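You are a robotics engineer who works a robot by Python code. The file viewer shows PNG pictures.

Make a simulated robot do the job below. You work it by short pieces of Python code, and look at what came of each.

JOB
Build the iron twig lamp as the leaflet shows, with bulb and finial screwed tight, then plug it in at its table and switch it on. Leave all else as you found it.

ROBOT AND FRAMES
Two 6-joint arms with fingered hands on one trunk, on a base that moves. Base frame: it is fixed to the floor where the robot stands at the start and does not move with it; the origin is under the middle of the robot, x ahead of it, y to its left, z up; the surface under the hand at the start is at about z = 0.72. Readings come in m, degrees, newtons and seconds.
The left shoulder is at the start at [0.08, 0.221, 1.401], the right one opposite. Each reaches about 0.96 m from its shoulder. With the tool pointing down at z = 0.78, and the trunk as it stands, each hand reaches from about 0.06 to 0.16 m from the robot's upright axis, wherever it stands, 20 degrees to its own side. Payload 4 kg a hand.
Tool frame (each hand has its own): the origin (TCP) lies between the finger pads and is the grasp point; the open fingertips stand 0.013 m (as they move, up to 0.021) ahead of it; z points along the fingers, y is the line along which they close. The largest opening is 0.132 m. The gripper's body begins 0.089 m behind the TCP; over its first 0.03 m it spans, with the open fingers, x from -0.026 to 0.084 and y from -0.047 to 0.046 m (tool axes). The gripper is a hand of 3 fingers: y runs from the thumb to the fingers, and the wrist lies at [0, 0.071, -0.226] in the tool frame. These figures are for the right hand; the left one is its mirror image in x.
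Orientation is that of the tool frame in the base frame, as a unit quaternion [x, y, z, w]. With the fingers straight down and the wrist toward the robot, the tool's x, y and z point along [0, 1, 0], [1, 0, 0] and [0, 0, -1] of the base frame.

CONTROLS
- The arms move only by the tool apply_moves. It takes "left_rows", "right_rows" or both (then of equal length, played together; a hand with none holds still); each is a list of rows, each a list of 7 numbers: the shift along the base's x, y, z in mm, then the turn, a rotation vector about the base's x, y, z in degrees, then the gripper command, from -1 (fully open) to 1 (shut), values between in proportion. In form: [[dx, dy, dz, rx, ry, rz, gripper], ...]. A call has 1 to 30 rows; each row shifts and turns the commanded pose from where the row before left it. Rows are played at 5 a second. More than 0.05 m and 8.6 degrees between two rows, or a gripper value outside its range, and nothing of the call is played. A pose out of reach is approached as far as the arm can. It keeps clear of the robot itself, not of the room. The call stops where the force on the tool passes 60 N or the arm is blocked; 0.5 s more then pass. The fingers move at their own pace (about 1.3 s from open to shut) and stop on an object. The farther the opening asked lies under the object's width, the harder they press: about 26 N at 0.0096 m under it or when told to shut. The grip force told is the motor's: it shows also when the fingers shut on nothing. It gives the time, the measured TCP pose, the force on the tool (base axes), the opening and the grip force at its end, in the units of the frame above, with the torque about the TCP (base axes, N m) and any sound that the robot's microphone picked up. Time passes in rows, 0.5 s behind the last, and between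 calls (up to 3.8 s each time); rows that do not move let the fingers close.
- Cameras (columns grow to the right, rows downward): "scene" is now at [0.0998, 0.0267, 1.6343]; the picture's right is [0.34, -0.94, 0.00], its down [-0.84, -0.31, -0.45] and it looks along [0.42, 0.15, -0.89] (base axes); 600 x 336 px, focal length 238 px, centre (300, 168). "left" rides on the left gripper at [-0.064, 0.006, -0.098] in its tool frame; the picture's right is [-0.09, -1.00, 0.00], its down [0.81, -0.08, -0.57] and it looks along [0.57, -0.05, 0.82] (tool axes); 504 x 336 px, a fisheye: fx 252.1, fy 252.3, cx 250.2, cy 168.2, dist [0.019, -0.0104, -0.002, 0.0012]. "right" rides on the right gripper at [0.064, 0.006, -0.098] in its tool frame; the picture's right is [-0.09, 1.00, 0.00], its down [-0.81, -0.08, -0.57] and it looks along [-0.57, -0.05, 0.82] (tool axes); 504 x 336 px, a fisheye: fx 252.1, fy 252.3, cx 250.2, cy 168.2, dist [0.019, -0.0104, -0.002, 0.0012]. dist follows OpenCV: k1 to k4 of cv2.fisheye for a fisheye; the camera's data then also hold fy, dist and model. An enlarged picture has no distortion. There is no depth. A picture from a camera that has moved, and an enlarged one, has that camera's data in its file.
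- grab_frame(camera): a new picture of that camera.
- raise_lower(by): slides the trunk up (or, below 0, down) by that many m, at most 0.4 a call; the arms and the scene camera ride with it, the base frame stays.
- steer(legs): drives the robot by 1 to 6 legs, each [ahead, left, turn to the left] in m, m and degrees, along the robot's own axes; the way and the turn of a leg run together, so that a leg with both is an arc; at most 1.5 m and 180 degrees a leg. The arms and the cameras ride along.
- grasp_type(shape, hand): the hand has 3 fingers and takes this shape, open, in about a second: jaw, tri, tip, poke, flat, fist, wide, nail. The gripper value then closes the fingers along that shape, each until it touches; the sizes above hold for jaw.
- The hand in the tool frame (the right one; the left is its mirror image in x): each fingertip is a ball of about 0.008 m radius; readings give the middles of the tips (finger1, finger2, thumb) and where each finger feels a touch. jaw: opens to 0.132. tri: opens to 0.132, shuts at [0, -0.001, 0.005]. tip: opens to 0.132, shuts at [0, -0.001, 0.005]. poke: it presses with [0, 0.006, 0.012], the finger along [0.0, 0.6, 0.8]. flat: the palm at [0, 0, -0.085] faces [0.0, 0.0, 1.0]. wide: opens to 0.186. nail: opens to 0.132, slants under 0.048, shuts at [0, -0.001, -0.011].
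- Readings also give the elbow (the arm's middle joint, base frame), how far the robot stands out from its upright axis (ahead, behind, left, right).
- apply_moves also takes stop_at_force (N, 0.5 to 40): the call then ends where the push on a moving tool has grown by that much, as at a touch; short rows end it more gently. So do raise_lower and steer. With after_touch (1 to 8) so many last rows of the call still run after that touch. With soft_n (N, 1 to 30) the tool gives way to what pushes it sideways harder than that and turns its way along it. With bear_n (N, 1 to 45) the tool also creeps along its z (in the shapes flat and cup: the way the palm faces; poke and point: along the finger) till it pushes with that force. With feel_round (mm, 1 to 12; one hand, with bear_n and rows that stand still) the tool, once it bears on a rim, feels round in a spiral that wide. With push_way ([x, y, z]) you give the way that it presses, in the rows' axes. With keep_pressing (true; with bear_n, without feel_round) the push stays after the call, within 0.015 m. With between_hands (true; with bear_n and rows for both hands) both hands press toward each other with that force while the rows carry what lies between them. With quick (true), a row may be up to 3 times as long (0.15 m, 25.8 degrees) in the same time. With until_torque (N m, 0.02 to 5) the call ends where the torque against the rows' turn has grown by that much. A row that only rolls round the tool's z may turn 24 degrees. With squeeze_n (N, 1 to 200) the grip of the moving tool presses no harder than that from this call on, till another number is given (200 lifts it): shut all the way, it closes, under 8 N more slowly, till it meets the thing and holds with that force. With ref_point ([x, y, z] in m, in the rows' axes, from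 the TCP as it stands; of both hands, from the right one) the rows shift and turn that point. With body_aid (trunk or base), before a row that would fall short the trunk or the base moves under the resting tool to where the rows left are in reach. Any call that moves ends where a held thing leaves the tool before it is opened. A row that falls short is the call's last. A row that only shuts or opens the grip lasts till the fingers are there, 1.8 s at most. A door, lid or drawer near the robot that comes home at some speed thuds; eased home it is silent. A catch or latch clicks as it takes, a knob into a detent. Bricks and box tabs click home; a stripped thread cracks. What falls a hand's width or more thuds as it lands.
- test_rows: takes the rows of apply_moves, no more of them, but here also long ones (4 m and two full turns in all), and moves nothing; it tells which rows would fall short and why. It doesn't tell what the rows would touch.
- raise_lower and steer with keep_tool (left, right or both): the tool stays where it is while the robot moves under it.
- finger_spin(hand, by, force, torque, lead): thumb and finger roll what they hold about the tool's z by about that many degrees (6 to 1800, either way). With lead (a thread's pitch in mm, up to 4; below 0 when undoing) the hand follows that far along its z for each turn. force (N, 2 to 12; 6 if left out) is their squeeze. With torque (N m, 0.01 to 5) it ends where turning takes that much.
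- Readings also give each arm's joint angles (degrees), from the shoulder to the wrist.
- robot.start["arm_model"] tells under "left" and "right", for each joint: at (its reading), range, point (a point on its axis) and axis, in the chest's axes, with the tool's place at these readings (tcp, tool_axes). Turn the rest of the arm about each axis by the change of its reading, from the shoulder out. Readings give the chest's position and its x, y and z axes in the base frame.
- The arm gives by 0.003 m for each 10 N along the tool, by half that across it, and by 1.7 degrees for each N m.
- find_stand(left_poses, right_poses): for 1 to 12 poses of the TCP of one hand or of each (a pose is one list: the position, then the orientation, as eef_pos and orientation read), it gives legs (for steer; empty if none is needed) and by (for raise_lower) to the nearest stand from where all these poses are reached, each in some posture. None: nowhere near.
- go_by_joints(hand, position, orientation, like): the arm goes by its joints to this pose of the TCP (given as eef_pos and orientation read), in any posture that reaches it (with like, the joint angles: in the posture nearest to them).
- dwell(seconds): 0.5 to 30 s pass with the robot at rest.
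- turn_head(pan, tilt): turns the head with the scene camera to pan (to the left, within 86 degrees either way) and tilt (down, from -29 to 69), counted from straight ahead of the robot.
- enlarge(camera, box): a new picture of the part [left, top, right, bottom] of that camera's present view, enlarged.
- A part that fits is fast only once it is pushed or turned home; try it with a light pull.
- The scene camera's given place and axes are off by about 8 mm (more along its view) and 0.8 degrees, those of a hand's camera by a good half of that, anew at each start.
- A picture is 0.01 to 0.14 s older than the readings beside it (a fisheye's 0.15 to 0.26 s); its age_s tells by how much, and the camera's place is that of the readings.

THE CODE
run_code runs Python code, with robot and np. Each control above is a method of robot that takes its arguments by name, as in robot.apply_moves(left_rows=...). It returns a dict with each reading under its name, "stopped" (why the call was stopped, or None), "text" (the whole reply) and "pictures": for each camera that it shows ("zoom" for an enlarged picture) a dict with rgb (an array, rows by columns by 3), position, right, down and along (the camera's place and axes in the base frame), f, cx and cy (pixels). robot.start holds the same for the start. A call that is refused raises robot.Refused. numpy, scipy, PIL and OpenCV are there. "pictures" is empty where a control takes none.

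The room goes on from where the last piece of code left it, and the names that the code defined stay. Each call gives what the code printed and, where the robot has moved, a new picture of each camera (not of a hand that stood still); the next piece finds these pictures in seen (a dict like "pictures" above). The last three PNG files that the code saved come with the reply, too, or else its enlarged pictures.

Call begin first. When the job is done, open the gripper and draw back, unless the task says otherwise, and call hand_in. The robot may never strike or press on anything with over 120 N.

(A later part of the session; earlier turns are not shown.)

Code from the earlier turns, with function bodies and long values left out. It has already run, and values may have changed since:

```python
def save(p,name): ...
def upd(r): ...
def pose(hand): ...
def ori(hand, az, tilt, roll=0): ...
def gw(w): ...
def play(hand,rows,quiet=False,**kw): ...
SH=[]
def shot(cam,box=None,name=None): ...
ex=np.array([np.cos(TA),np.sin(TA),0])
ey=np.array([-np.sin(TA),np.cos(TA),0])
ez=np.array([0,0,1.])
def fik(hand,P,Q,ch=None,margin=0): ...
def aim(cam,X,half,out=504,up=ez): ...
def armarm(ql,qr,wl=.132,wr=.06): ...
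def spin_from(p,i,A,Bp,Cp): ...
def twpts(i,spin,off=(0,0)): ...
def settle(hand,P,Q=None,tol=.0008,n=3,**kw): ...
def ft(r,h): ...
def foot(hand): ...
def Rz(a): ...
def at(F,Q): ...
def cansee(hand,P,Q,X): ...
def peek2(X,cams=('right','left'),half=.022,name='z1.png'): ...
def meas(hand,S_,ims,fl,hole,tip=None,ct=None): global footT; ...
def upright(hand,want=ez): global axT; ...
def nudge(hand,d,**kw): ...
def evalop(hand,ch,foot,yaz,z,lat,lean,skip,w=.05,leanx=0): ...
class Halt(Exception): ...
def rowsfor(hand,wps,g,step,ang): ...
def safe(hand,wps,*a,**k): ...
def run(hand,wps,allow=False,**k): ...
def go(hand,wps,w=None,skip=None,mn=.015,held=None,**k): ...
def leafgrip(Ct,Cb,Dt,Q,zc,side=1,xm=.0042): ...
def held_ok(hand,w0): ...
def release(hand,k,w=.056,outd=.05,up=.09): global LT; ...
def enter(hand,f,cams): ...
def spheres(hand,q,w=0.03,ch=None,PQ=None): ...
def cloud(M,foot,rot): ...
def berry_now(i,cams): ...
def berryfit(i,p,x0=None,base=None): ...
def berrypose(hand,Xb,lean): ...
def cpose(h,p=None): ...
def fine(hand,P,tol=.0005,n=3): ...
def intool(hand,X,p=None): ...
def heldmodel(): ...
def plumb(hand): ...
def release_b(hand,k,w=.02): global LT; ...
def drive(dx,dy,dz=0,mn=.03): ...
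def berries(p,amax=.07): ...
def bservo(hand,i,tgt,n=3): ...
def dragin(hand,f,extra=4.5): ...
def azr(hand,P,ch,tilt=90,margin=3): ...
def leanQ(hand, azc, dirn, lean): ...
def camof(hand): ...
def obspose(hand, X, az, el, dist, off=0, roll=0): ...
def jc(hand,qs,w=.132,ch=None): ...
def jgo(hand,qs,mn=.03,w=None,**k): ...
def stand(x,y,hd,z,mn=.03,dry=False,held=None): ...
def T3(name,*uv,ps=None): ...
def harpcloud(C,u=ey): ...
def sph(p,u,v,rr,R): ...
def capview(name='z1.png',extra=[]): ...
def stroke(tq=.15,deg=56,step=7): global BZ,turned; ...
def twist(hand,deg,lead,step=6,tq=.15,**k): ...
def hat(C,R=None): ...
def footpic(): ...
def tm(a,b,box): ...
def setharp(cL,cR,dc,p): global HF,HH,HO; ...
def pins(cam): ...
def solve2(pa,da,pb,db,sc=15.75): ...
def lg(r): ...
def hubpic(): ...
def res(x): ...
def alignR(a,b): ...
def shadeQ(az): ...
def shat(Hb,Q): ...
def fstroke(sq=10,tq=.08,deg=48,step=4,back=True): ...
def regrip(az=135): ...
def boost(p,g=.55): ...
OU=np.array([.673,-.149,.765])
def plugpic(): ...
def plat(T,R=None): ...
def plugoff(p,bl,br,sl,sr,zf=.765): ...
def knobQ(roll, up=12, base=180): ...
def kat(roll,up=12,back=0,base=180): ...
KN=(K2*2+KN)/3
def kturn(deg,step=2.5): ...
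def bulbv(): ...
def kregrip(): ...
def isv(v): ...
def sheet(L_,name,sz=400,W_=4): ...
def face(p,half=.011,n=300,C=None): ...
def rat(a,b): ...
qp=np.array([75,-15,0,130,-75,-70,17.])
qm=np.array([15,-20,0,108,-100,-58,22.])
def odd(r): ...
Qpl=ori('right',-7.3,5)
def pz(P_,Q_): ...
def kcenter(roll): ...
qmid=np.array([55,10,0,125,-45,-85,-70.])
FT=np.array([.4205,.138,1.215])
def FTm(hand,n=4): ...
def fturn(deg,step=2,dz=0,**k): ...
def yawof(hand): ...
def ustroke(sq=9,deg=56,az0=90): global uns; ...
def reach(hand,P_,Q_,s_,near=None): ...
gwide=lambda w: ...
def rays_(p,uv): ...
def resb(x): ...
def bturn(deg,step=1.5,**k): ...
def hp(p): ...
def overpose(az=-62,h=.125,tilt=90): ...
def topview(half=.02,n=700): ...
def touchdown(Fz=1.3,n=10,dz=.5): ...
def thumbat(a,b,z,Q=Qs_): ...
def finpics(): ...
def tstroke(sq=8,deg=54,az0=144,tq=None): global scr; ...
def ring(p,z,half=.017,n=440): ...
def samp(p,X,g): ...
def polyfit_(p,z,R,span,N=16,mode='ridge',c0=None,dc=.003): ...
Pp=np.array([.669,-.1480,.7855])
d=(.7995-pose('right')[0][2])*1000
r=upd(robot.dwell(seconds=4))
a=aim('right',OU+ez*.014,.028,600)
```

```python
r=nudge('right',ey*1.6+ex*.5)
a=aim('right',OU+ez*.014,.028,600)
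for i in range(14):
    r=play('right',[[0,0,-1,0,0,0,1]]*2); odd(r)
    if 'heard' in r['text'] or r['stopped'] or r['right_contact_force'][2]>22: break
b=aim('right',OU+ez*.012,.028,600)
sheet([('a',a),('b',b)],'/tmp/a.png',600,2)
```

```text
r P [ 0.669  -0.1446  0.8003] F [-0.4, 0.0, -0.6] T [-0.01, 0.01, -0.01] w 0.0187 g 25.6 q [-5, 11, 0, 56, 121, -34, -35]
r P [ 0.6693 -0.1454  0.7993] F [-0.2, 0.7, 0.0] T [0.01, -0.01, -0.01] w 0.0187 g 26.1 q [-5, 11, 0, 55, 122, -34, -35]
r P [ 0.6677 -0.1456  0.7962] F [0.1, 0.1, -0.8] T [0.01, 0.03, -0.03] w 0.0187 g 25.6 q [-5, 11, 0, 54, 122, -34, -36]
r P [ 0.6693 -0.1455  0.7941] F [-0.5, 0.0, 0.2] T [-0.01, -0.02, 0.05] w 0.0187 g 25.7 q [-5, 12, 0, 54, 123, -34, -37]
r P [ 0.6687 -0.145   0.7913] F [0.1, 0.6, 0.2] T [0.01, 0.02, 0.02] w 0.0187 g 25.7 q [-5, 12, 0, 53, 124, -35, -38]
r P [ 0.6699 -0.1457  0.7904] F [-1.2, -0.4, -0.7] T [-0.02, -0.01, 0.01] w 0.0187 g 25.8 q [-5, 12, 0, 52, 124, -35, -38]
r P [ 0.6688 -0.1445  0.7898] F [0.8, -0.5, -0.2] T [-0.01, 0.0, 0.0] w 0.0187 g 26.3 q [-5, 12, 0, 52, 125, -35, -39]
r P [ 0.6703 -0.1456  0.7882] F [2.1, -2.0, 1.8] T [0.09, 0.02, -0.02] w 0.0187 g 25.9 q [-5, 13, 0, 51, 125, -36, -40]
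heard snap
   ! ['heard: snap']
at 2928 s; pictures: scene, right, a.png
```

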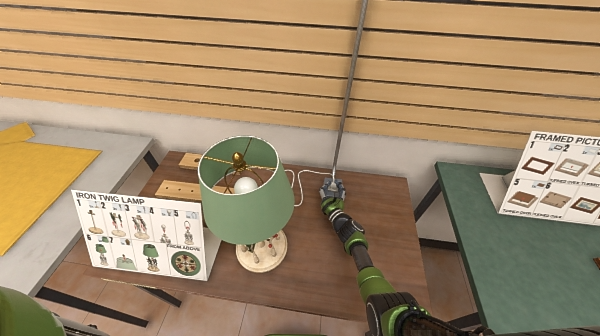

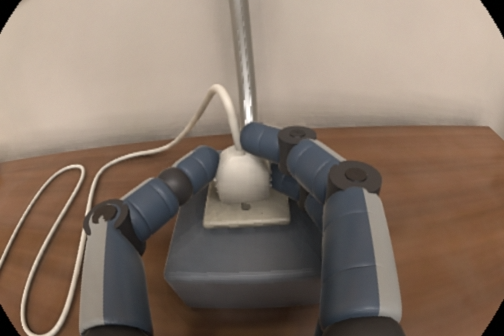

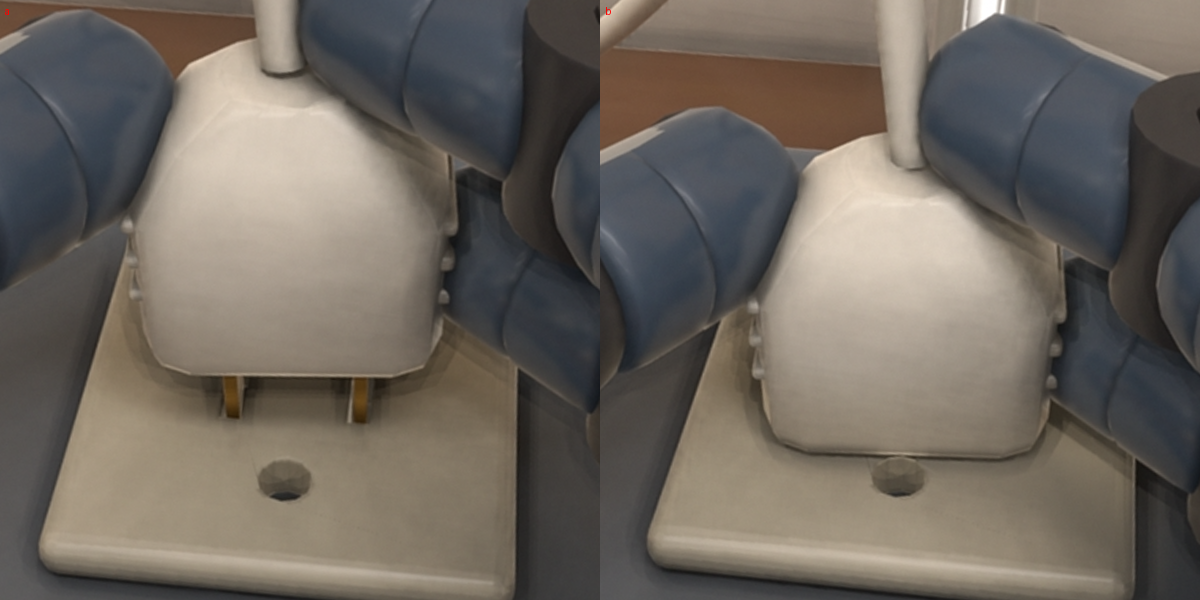

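```python
r=play('right',[[0,0,0,0,0,0,gw(.055)]]*7); odd(r)
r=go('right',[(np.array([.669,-.147,.795]),Qpl),(np.array([.60,-.14,.82]),Qpl),(np.array([.58,-.22,.90]),ori('right',15,5))],w=.055,skip=['plug','outlet'],mn=.004,stop_at_force=4); odd(r)
L_=[]
try:
    r=go('right',[(np.array([.66,-.27,.92]),ori('right',45,15))],w=.055,skip=[],mn=.02,stop_at_force=4); odd(r)
    L_.append(('side',aim('right',OU-ez*.015,.09,700)))
except Halt as e: print(e)
r=go('right',[(np.array([.55,-.23,.97]),ori('right',15,0))],w=.055,skip=[],mn=.02); odd(r)
L_.append(('scene',aim('scene',OU,.1,700)))
stand(-.27,0,0,1.35)
upd(robot.turn_head(pan=10,tilt=45))
sheet(L_,'/tmp/a.png',700,2)
```

```text
r P [ 0.6704 -0.1448  0.7878] F [-0.8, -0.1, -1.0] T [0.01, 0.01, 0.0] w 0.0566 g 0.1 q [-5, 13, 0, 51, 125, -36, -40]
clear (0.037, 'table', 'wrist', 0, 1, 1) arm-arm 0.23 end q [19, 0, 0, 87, 87, -74, 1] held 
r P [ 0.5782 -0.2212  0.8985] F [-0.2, -0.2, -0.1] T [0.01, 0.0, 0.0] w 0.0566 g 0.1 q [20, -1, 0, 88, 87, -75, 1]
  err mm [-1.8 -1.2 -1.5] deg [-0.23 -0.04  0.05]
clear (0.09, 'plug', 'tip', 0, 3, 9) arm-arm 0.256 end q [25, 36, 0, 44, 74, -109, -5] held 
r P [ 0.66   -0.2682  0.9212] F [-0.8, 0.3, 0.5] T [0.05, -0.02, -0.02] w 0.0566 g 0.1 q [25, 36, 0, 46, 75, -109, -4]
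  err mm [0.  1.8 1.2] deg [ 0.17 -0.06  0.03]
clear (0.104, 'plug', 'tip', 0, 1, 10) arm-arm 0.234 end q [22, -5, 0, 101, 89, -78, 6] held 
r P [ 0.5504 -0.2298  0.9694] F [0.7, 1.1, 0.2] T [-0.03, 0.03, -0.01] w 0.0566 g 0.1 q [23, -5, 0, 101, 89, -78, 6]
  err mm [ 0.4  0.2 -0.6] deg [-0.1   0.15 -0.13]
stand clear (0.165, 'table', 'elbow', 'right', 25)
[-0.2673, 0.0024, -0.5] [-0.2684, -0.0001, 1.351]
l P [-0.2507  0.6682  1.1366] F [0.4, -0.1, -0.9] T [0.01, 0.01, 0.01] w 0.0358 g 0.1 q [76, -15, 0, 130, -75, -69, 17]
r P [ 0.3319 -0.2302  0.9678] F [0.0, -0.2, 0.5] T [-0.01, 0.02, -0.02] w 0.0566 g 0.1 q [23, -5, 0, 101, 89, -78, 6]
at 2949 s; pictures: scene, right, left, a.png
```

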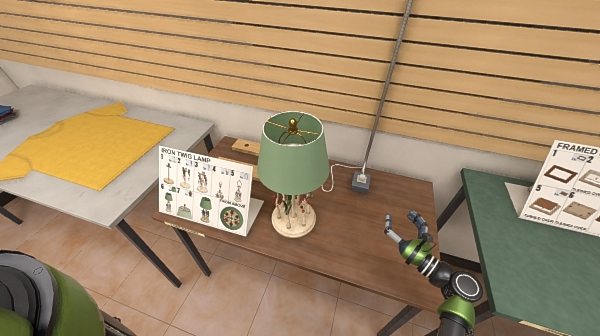

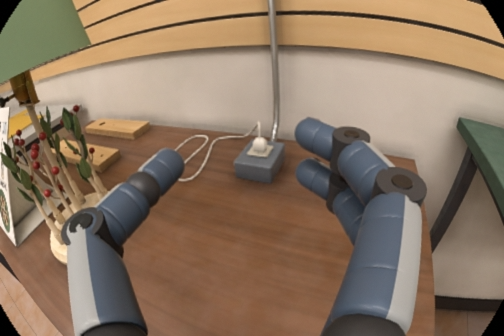

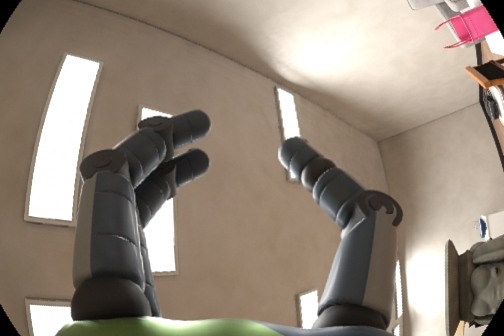

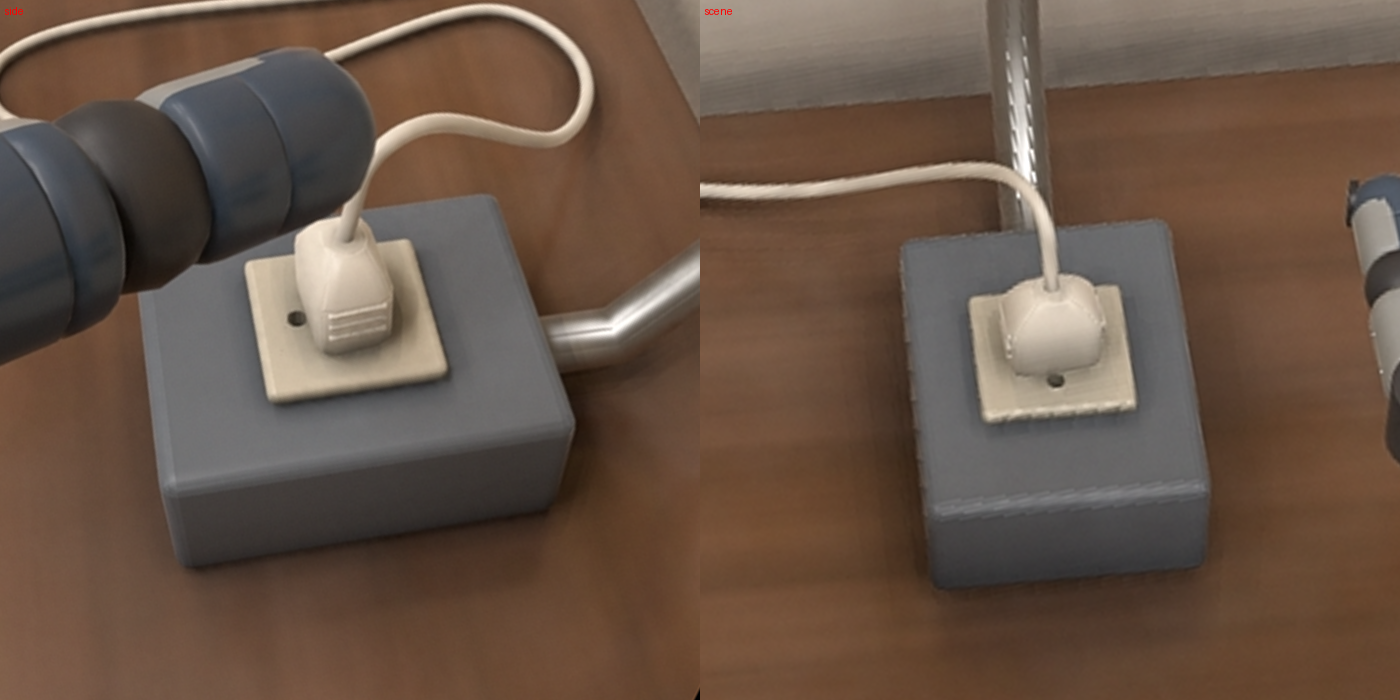

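```python
r=robot.dwell(seconds=0.5)
print(r['text'][:2500])
p=robot.grab_frame(camera='scene')['pictures']['scene']
save(p,'/tmp/s0.png')
```

```text
clock: 2949.1
left_eef_pos: [-0.2512, 0.6681, 1.1366]
left_orientation: [0.135, 0.529, 0.684, -0.484]
left_contact_force: [0.4, 0.2, -0.3]
left_mean force: [0.43, 0.3, -0.18]
left_torque: [-0.03, -0.02, 0.02]
left_width: 0.0358
left_grasp_force: 0.0
left_shape: tip
left_fingertips: [[-0.0128, 0.0259, 0.0055], [0.0121, 0.0261, 0.0047], [0.0002, -0.0267, 0.0039]]
left_joint angles: [75.6, -15.3, 0.0, 130.1, -75.0, -69.3, 17.3]
left_elbow: [-0.2021, 0.1582, 0.9795]
right_eef_pos: [0.3315, -0.2302, 0.9681]
right_orientation: [0.702, 0.094, 0.7, -0.092]
right_contact_force: [0.1, 0.4, -0.1]
right_mean force: [-0.06, 0.02, 0.09]
right_torque: [-0.02, 0.02, 0.0]
right_width: 0.0566
right_grasp_force: 0.1
right_shape: jaw
right_fingertips: [[0.0126, 0.0348, 0.0048], [-0.012, 0.0362, 0.0053], [0.0003, -0.0363, 0.0043]]
right_joint angles: [22.8, -5.2, 0.0, 100.8, 88.6, -78.1, 5.9]
right_elbow: [-0.1883, -0.2209, 0.9742]
trunk travel left (down, up): [-0.603, 0.237]
robot x, y, heading: [-0.2672, 0.0024, -0.5]
stands out: [0.627, 0.29, 0.692, 0.412]
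chest position: [-0.2689, -0.0001, 1.351]
chest axes: [[1.0, -0.0049, -0.001], [0.0049, 1.0, -0.0002], [0.001, 0.0002, 1.0]]
head pan, tilt: [10.1, 45.1]
stops so far: 1
at 2949 s; pictures: scene, s0.png
```

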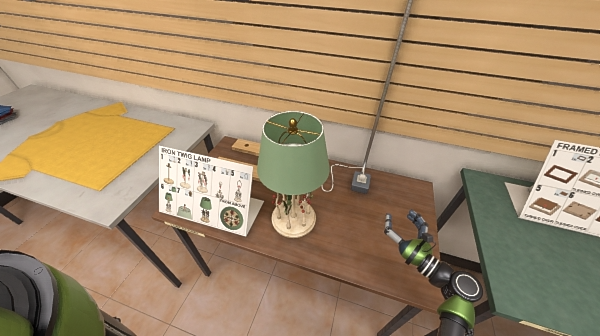

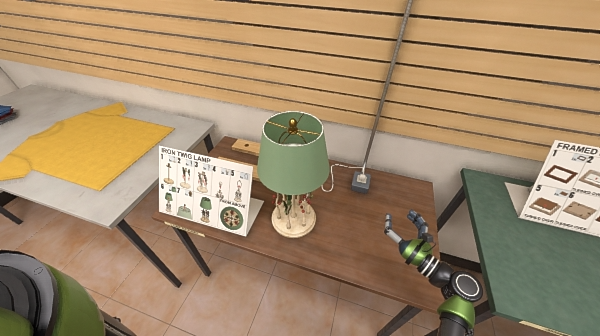

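```python
ref_scene=robot.enlarge(camera='scene',box=[230,95,390,250])['pictures']['zoom']
play('left',[[0,0,0,0,0,0,gw(.029)]]*3,quiet=True)
qa_=sorted(fik('left',*kat(0,17,.13)),key=lambda q:np.abs(q-np.array([-25,-20,0,104,-108,-62,26])).max())[0]
print(np.round(qa_))
r=jgo('left',[qm,qa_]); odd(r)
a=aim('left',KN,.03)
sheet([('scene',ref_scene),('knob',a),('face',face(a))],'/tmp/a.png',420,3)
```

```text
[ -24.  -20.    0.  103. -109.  -62.   27.]
min (0.059, 'shade', 'tip') 24 26 aa 0.233 end (0.062, 'shade', 'tip')
l P [0.2501 0.1595 0.9711] F [0.4, 0.4, 0.4] T [-0.01, 0.0, -0.01] w 0.0301 g 0.0 q [-26, -21, 0, 103, -108, -63, 26]
  err mm [-0.2 -2.3 -0.6] deg [-0.32  0.07  0.12]
at 2955 s; pictures: scene, left, a.png
```

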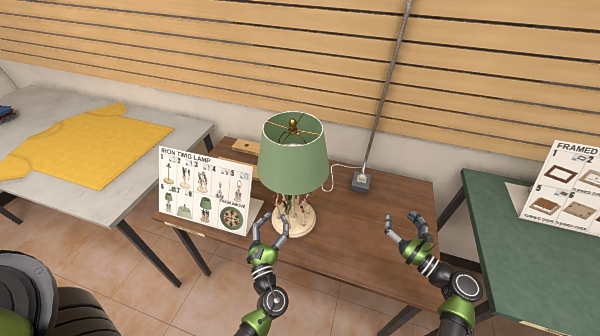

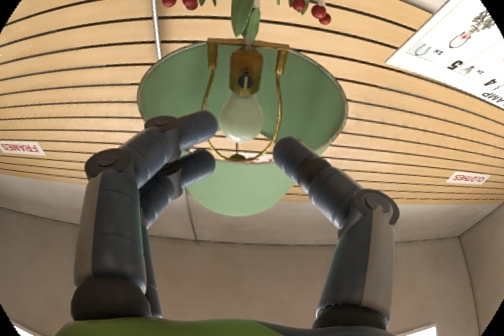

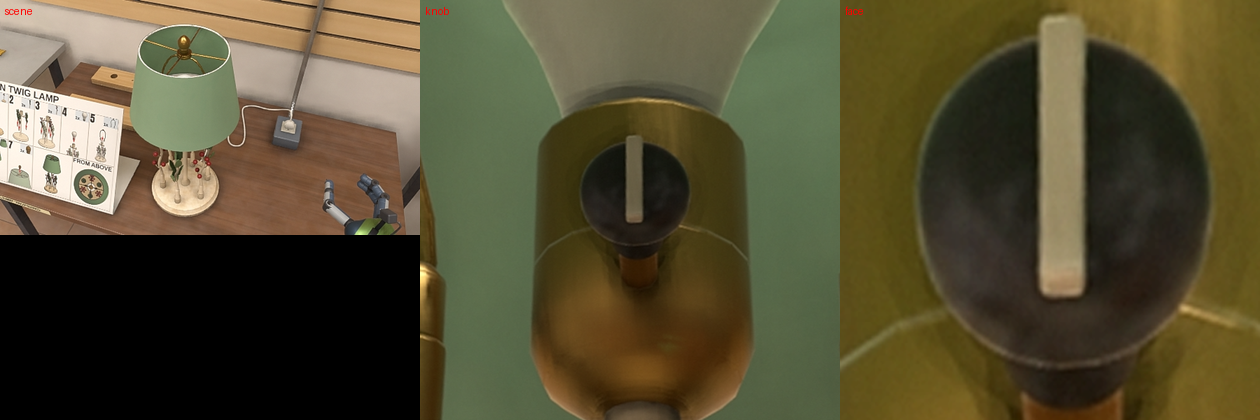

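```python
ref_left=shot('left');SH.pop()
ref_bulb=aim('left',KN+np.array([.04,-.005,.07]),.06)
r=go('left',[kat(0,17,.03),kat(0,17),kat(-20,17)],w=.029,mn=.005,skip=['stem'],ang=4,stop_at_force=4); odd(r)
a=aim('left',KN,.025)
r=play('left',[[0,0,0,0,0,0,1]]*8,squeeze_n=7); odd(r)
print(r['left_touch'], r['left_width'])
b=aim('left',KN,.025)
sheet([('open',a),('shut',b),('face',face(b))],'/tmp/a.png',420,3)
```

```text
clear (0.009, 'shade', 'fing', 2, 5, 5) arm-arm 0.229 end q [-21, -3, 0, 98, -86, -57, 19] held 
l P [0.374  0.1451 1.0104] F [0.7, -0.4, -0.8] T [-0.01, -0.04, 0.02] w 0.0301 g 0.0 q [-22, -3, 0, 99, -86, -58, 18]
  err mm [ 0.4 -0.3  1.4] deg [0.35 0.07 0.07]
l P [0.3742 0.145  1.0106] F [1.3, -0.8, 0.6] T [0.02, -0.04, 0.02] w 0.0065 g 5.2 q [-22, -3, 0, 99, -86, -58, 18]
[[-0.0072, 0.0069, 0.002], [0.0059, 0.0044, 0.0049], [-0.0007, -0.0064, 0.004]] 0.0065
at 2965 s; pictures: scene, left, a.png
```

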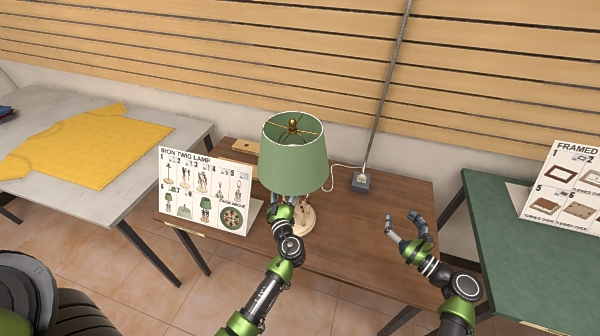

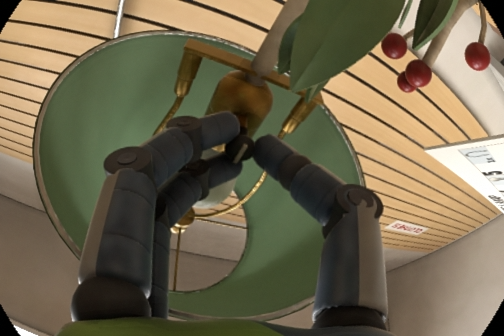

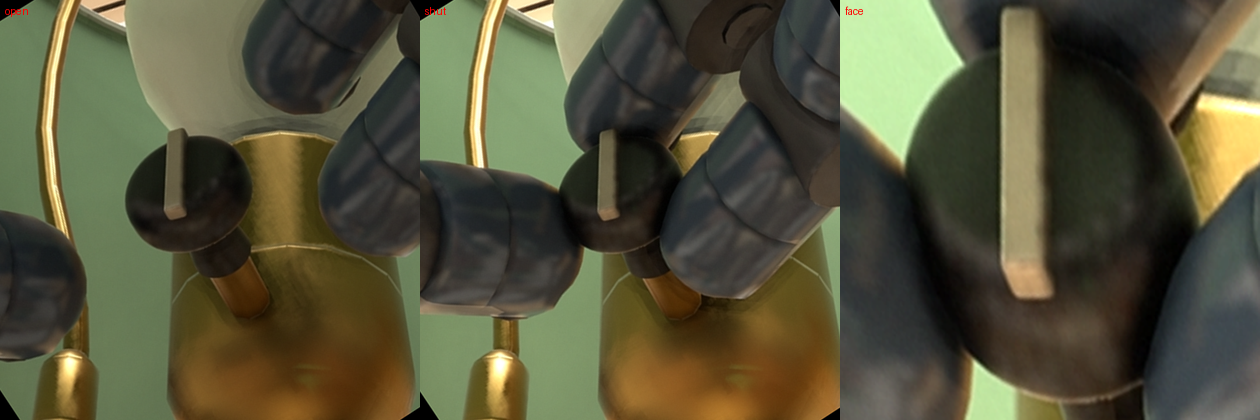

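```python
for i in range(5):
    r=kturn(10); odd(r)
    print(i,r['stopped'],r['left_contact_force'],r['left_torque'],r['left_width'])
    if r['stopped']: break
b=aim('left',KN,.025)
sheet([('shut',b),('face',face(b))],'/tmp/a.png',420,2)
```

```text
0 None [0.0, -0.2, 1.5] [-0.03, -0.02, 0.01] 0.0062
1 None [1.3, -1.0, -0.2] [0.01, -0.02, -0.01] 0.0052
2 None [0.2, -0.8, 0.2] [0.02, 0.03, 0.01] 0.0052
3 None [0.2, -0.9, 0.2] [-0.03, -0.02, 0.0] 0.005
4 None [0.8, -1.7, -0.6] [-0.03, -0.01, -0.03] 0.005
at 2973 s; pictures: scene, left, a.png
```

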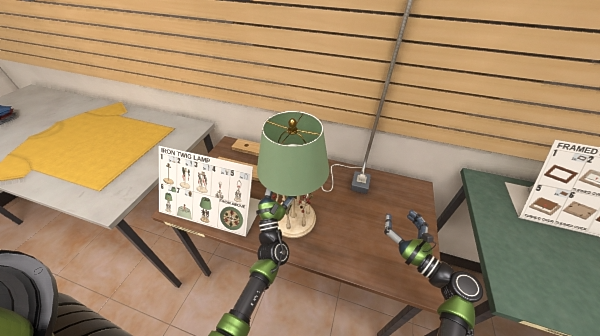

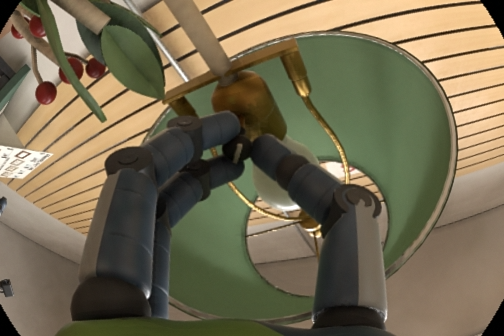

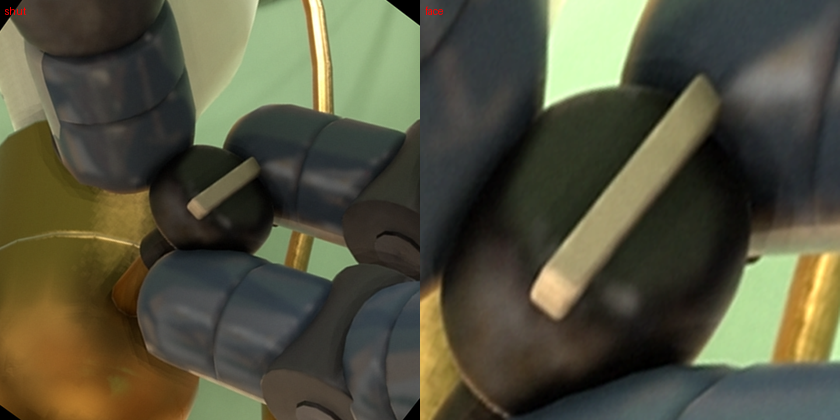

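```python
r=kregrip()
b0=aim('left',KN,.025)
pre=robot.enlarge(camera='scene',box=[230,95,390,250])['pictures']['zoom']
clicked=False;LL=[]
for i in range(6):
    r=kturn(10 if i<5 else 5); odd(r)
    print(i,r['stopped'],r['left_contact_force'],r['left_torque'],r['left_width'], 'click' in r['text'])
    if 'click' in r['text']: clicked=True;break
    if r['stopped']: break
b=aim('left',KN,.025)
post=robot.enlarge(camera='scene',box=[230,95,390,250])['pictures']['zoom']
sheet([('start',face(b0)),('now',b),('face',face(b)),('pre',pre),('post',post)],'/tmp/a.png',420,3)
```

```text
clear (0.007, 'shade', 'fing', 0, 1, 7) arm-arm 0.228 end q [-21, -3, 0, 98, -86, -58, 19] held 
l P [0.3733 0.1453 1.0079] F [-0.6, 1.8, -0.5] T [0.0, -0.01, 0.0] w 0.0246 g 0.0 q [-22, -3, 0, 99, -86, -58, 19]
  err mm [-0.3 -0.1 -1.1] deg [ 0.29 -0.29 -0.12]
l P [0.3747 0.1454 1.0085] F [0.3, 2.1, 0.5] T [-0.01, -0.03, 0.03] w 0.0044 g 6.8 q [-22, -3, 0, 99, -86, -58, 19]
[[-0.0064, 0.0049, 0.0029], [0.0076, 0.0065, 0.0064], [0.0006, -0.0056, 0.0052]]
0 None [2.4, 0.8, 0.1] [-0.04, -0.02, 0.01] 0.0045 False
1 None [2.1, 1.9, -0.2] [-0.01, -0.01, 0.02] 0.0047 False
2 None [1.6, 0.7, 0.3] [-0.01, 0.0, 0.02] 0.0047 False
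3 None [2.5, 2.4, 0.5] [0.02, -0.01, 0.01] 0.0047 False
   ! ['heard: click']
4 None [0.8, 2.2, -1.1] [-0.02, -0.06, -0.02] 0.0047 True
at 2988 s; pictures: scene, left, a.png
```

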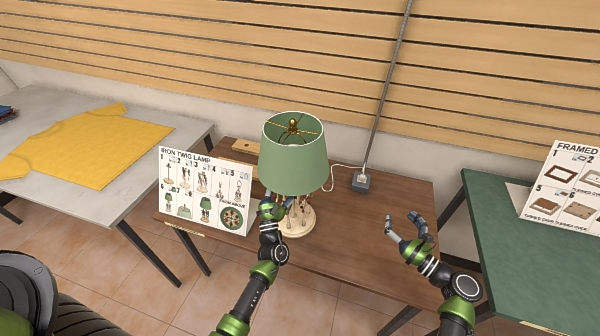

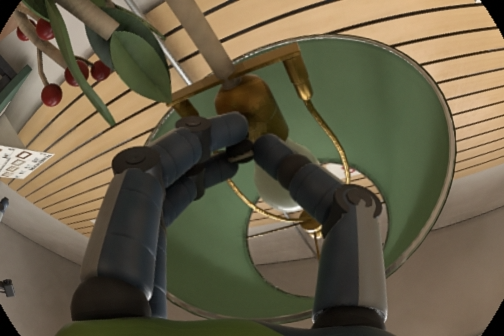

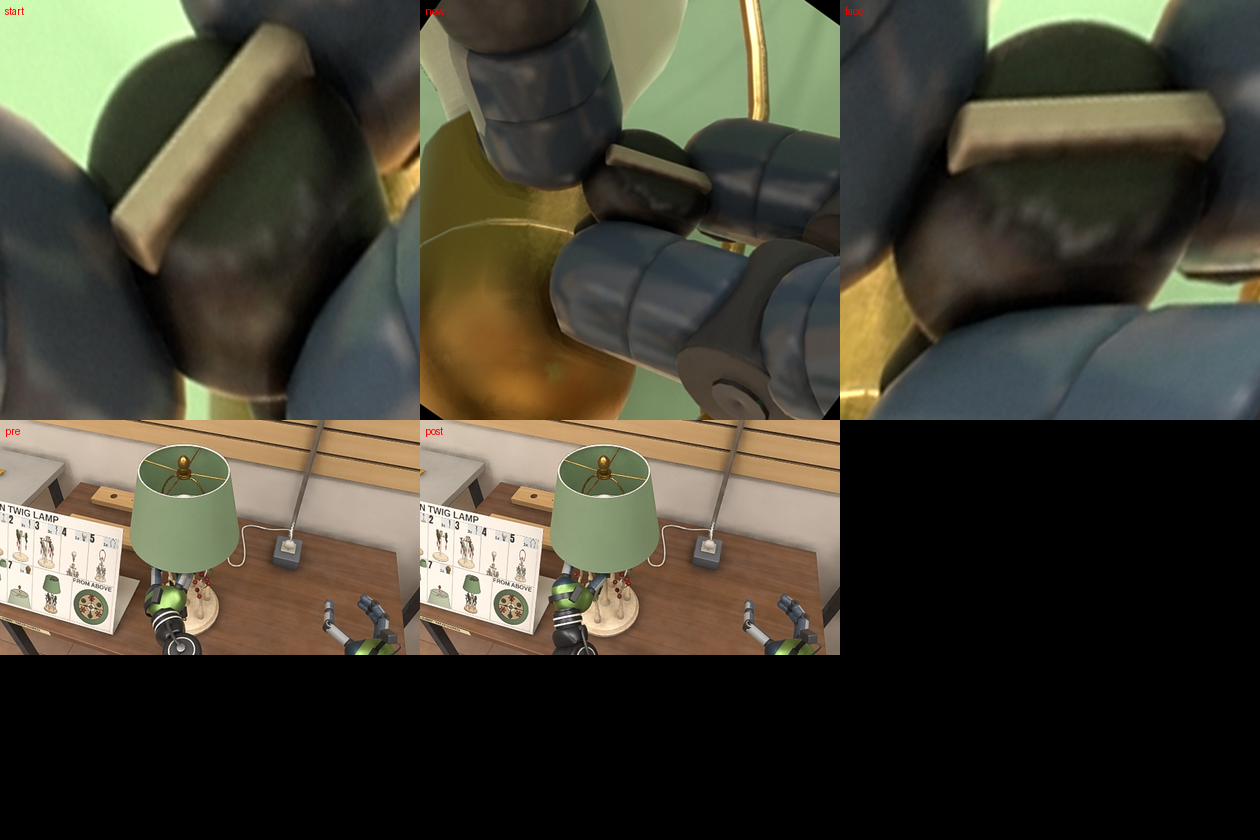

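```python
r=kturn(4,2); odd(r); print(r['left_contact_force'],r['left_torque'])
r=play('left',[[0,0,0,0,0,0,gw(.028)]]*4,quiet=True); odd(r)
r=go('left',[kat(15,17),kat(0,17)],w=.028,mn=.004,skip=['stem'],ang=4,stop_at_force=4); odd(r)
r=go('left',[kat(0,17,.03),kat(0,17,.13)],w=.028,mn=.004,skip=['stem'],ang=4,stop_at_force=4); odd(r)
robot.dwell(seconds=3)
now_left=shot('left');SH.pop()
now_bulb=aim('left',KN+np.array([.04,-.005,.07]),.06)
a=aim('left',KN,.03)
now_scene=robot.enlarge(camera='scene',box=[230,95,390,250])['pictures']['zoom']
sheet([('off',ref_bulb),('on',now_bulb),('face',face(a)),('off',ref_left),('on',now_left),('scene',now_scene)],'/tmp/a.png',420,3)
```

```text
[1.9, 2.6, 0.1] [-0.02, -0.01, 0.02]
clear (0.007, 'shade', 'fing', 0, 1, 5) arm-arm 0.245 end q [-19, -3, 0, 94, -105, -54, 20] held 
l P [0.3761 0.1443 1.0118] F [-0.9, 0.1, 0.1] T [0.03, -0.02, 0.02] w 0.0274 g 0.0 q [-19, -3, 0, 95, -104, -54, 18]
  err mm [ 2.4 -1.7  2.1] deg [-0.45  0.08 -0.06]
clear (0.019, 'shade', 'fing', 0, 1, 2) arm-arm 0.251 end q [-25, -20, 0, 103, -109, -62, 27] held 
l P [0.2498 0.1622 0.9721] F [-0.7, -0.2, -0.1] T [0.01, -0.01, 0.0] w 0.0274 g 0.1 q [-25, -21, 0, 104, -109, -62, 27]
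  err mm [-0.6  0.4  0.4] deg [ 0.2  -0.21 -0.13]
at 3003 s; pictures: scene, left, a.png
```

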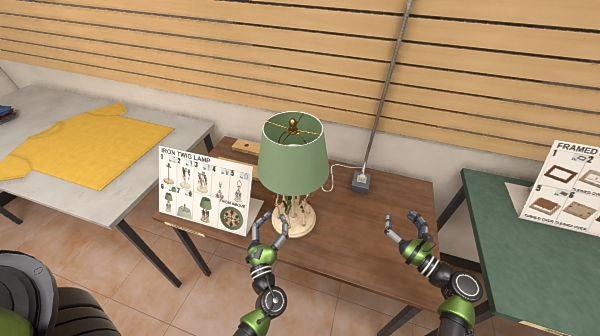

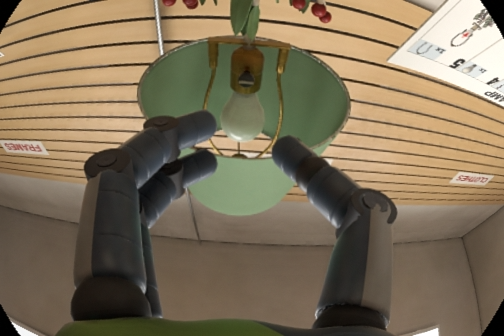

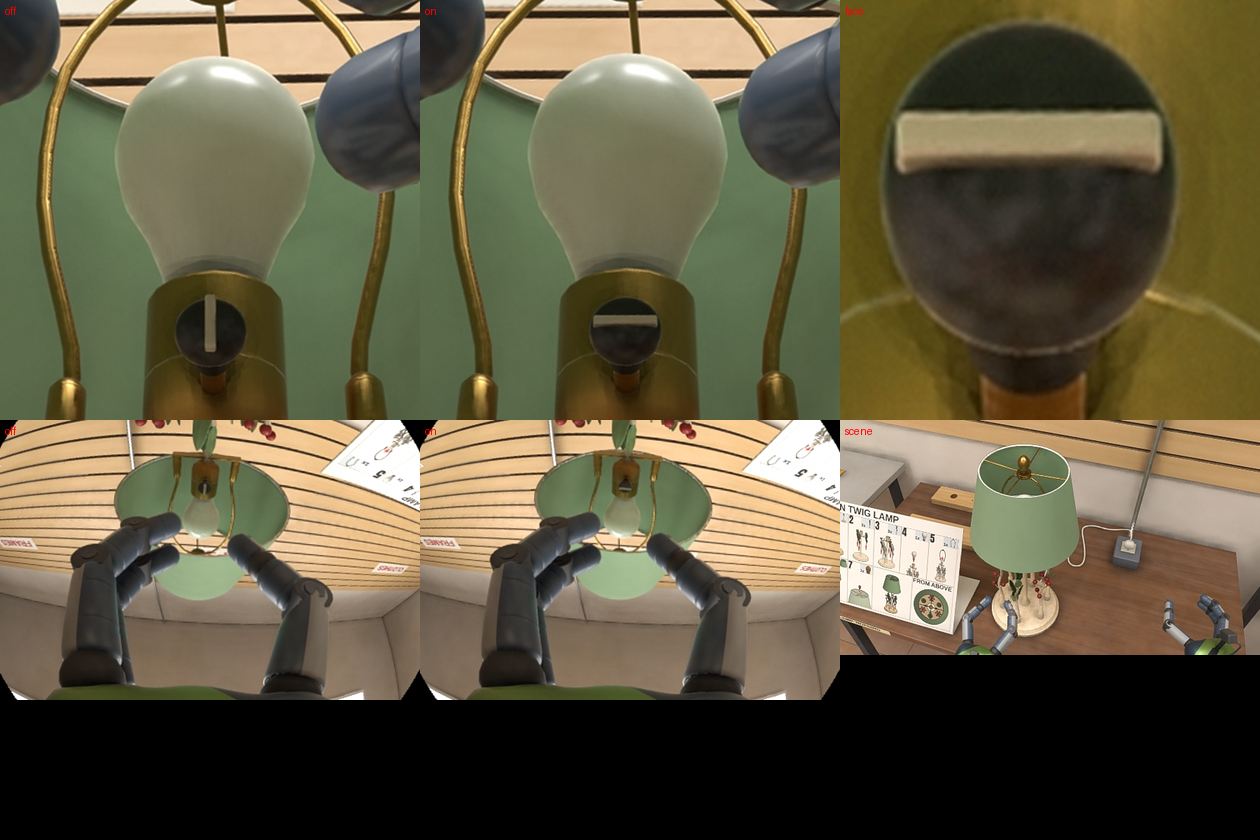

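```python
import os, glob
fs=sorted(glob.glob('/tmp/*.png'),key=os.path.getmtime)
print(len(fs),[(os.path.basename(f)) for f in fs][:200])
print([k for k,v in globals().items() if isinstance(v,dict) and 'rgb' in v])
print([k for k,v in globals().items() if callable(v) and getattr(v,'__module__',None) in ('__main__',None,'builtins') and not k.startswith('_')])
```

```text
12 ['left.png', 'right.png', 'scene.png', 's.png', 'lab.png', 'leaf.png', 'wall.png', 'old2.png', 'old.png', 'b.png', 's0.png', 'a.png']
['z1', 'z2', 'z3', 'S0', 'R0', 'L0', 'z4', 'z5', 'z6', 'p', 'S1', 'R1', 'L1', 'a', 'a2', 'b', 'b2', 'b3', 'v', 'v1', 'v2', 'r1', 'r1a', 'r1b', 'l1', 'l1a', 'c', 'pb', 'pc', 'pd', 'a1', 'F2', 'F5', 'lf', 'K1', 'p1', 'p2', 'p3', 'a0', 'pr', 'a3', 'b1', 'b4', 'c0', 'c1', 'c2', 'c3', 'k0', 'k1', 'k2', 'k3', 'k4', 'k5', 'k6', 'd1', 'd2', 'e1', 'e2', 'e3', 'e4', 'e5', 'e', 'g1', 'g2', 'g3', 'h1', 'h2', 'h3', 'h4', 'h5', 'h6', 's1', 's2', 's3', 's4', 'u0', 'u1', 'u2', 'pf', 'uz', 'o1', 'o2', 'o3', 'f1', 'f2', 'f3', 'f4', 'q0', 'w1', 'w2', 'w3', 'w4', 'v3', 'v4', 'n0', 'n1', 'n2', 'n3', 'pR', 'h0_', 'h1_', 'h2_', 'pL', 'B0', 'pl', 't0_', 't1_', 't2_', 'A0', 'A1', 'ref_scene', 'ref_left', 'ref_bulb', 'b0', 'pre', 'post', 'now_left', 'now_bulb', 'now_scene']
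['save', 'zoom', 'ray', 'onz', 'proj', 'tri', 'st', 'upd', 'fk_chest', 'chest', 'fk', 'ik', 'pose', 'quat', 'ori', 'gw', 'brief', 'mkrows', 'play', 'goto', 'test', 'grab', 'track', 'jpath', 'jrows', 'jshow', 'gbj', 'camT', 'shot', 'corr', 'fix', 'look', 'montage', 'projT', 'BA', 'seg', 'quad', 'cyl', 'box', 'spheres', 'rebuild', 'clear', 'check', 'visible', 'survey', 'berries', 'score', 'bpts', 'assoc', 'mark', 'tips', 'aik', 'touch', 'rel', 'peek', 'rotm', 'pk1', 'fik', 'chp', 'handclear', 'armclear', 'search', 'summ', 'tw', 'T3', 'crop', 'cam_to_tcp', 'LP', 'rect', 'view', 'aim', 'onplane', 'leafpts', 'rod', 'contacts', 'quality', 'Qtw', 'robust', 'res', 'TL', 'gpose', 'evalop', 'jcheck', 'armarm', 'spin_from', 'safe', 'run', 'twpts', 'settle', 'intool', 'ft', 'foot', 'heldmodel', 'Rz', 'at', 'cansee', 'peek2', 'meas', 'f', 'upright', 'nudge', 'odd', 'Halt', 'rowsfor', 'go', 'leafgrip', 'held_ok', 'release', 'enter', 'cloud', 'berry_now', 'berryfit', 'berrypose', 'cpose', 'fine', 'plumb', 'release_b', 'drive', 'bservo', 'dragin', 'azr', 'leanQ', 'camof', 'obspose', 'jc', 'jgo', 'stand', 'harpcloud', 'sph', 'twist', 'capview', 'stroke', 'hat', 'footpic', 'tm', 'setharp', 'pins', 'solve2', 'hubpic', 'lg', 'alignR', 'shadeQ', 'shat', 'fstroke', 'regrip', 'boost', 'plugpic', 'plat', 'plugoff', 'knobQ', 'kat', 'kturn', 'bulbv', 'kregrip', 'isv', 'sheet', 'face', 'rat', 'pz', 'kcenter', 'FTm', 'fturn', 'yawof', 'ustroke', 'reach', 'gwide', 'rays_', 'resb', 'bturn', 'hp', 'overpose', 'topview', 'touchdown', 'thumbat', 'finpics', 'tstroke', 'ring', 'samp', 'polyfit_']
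at 3003 s; pictures: none, as the robot has not moved
```

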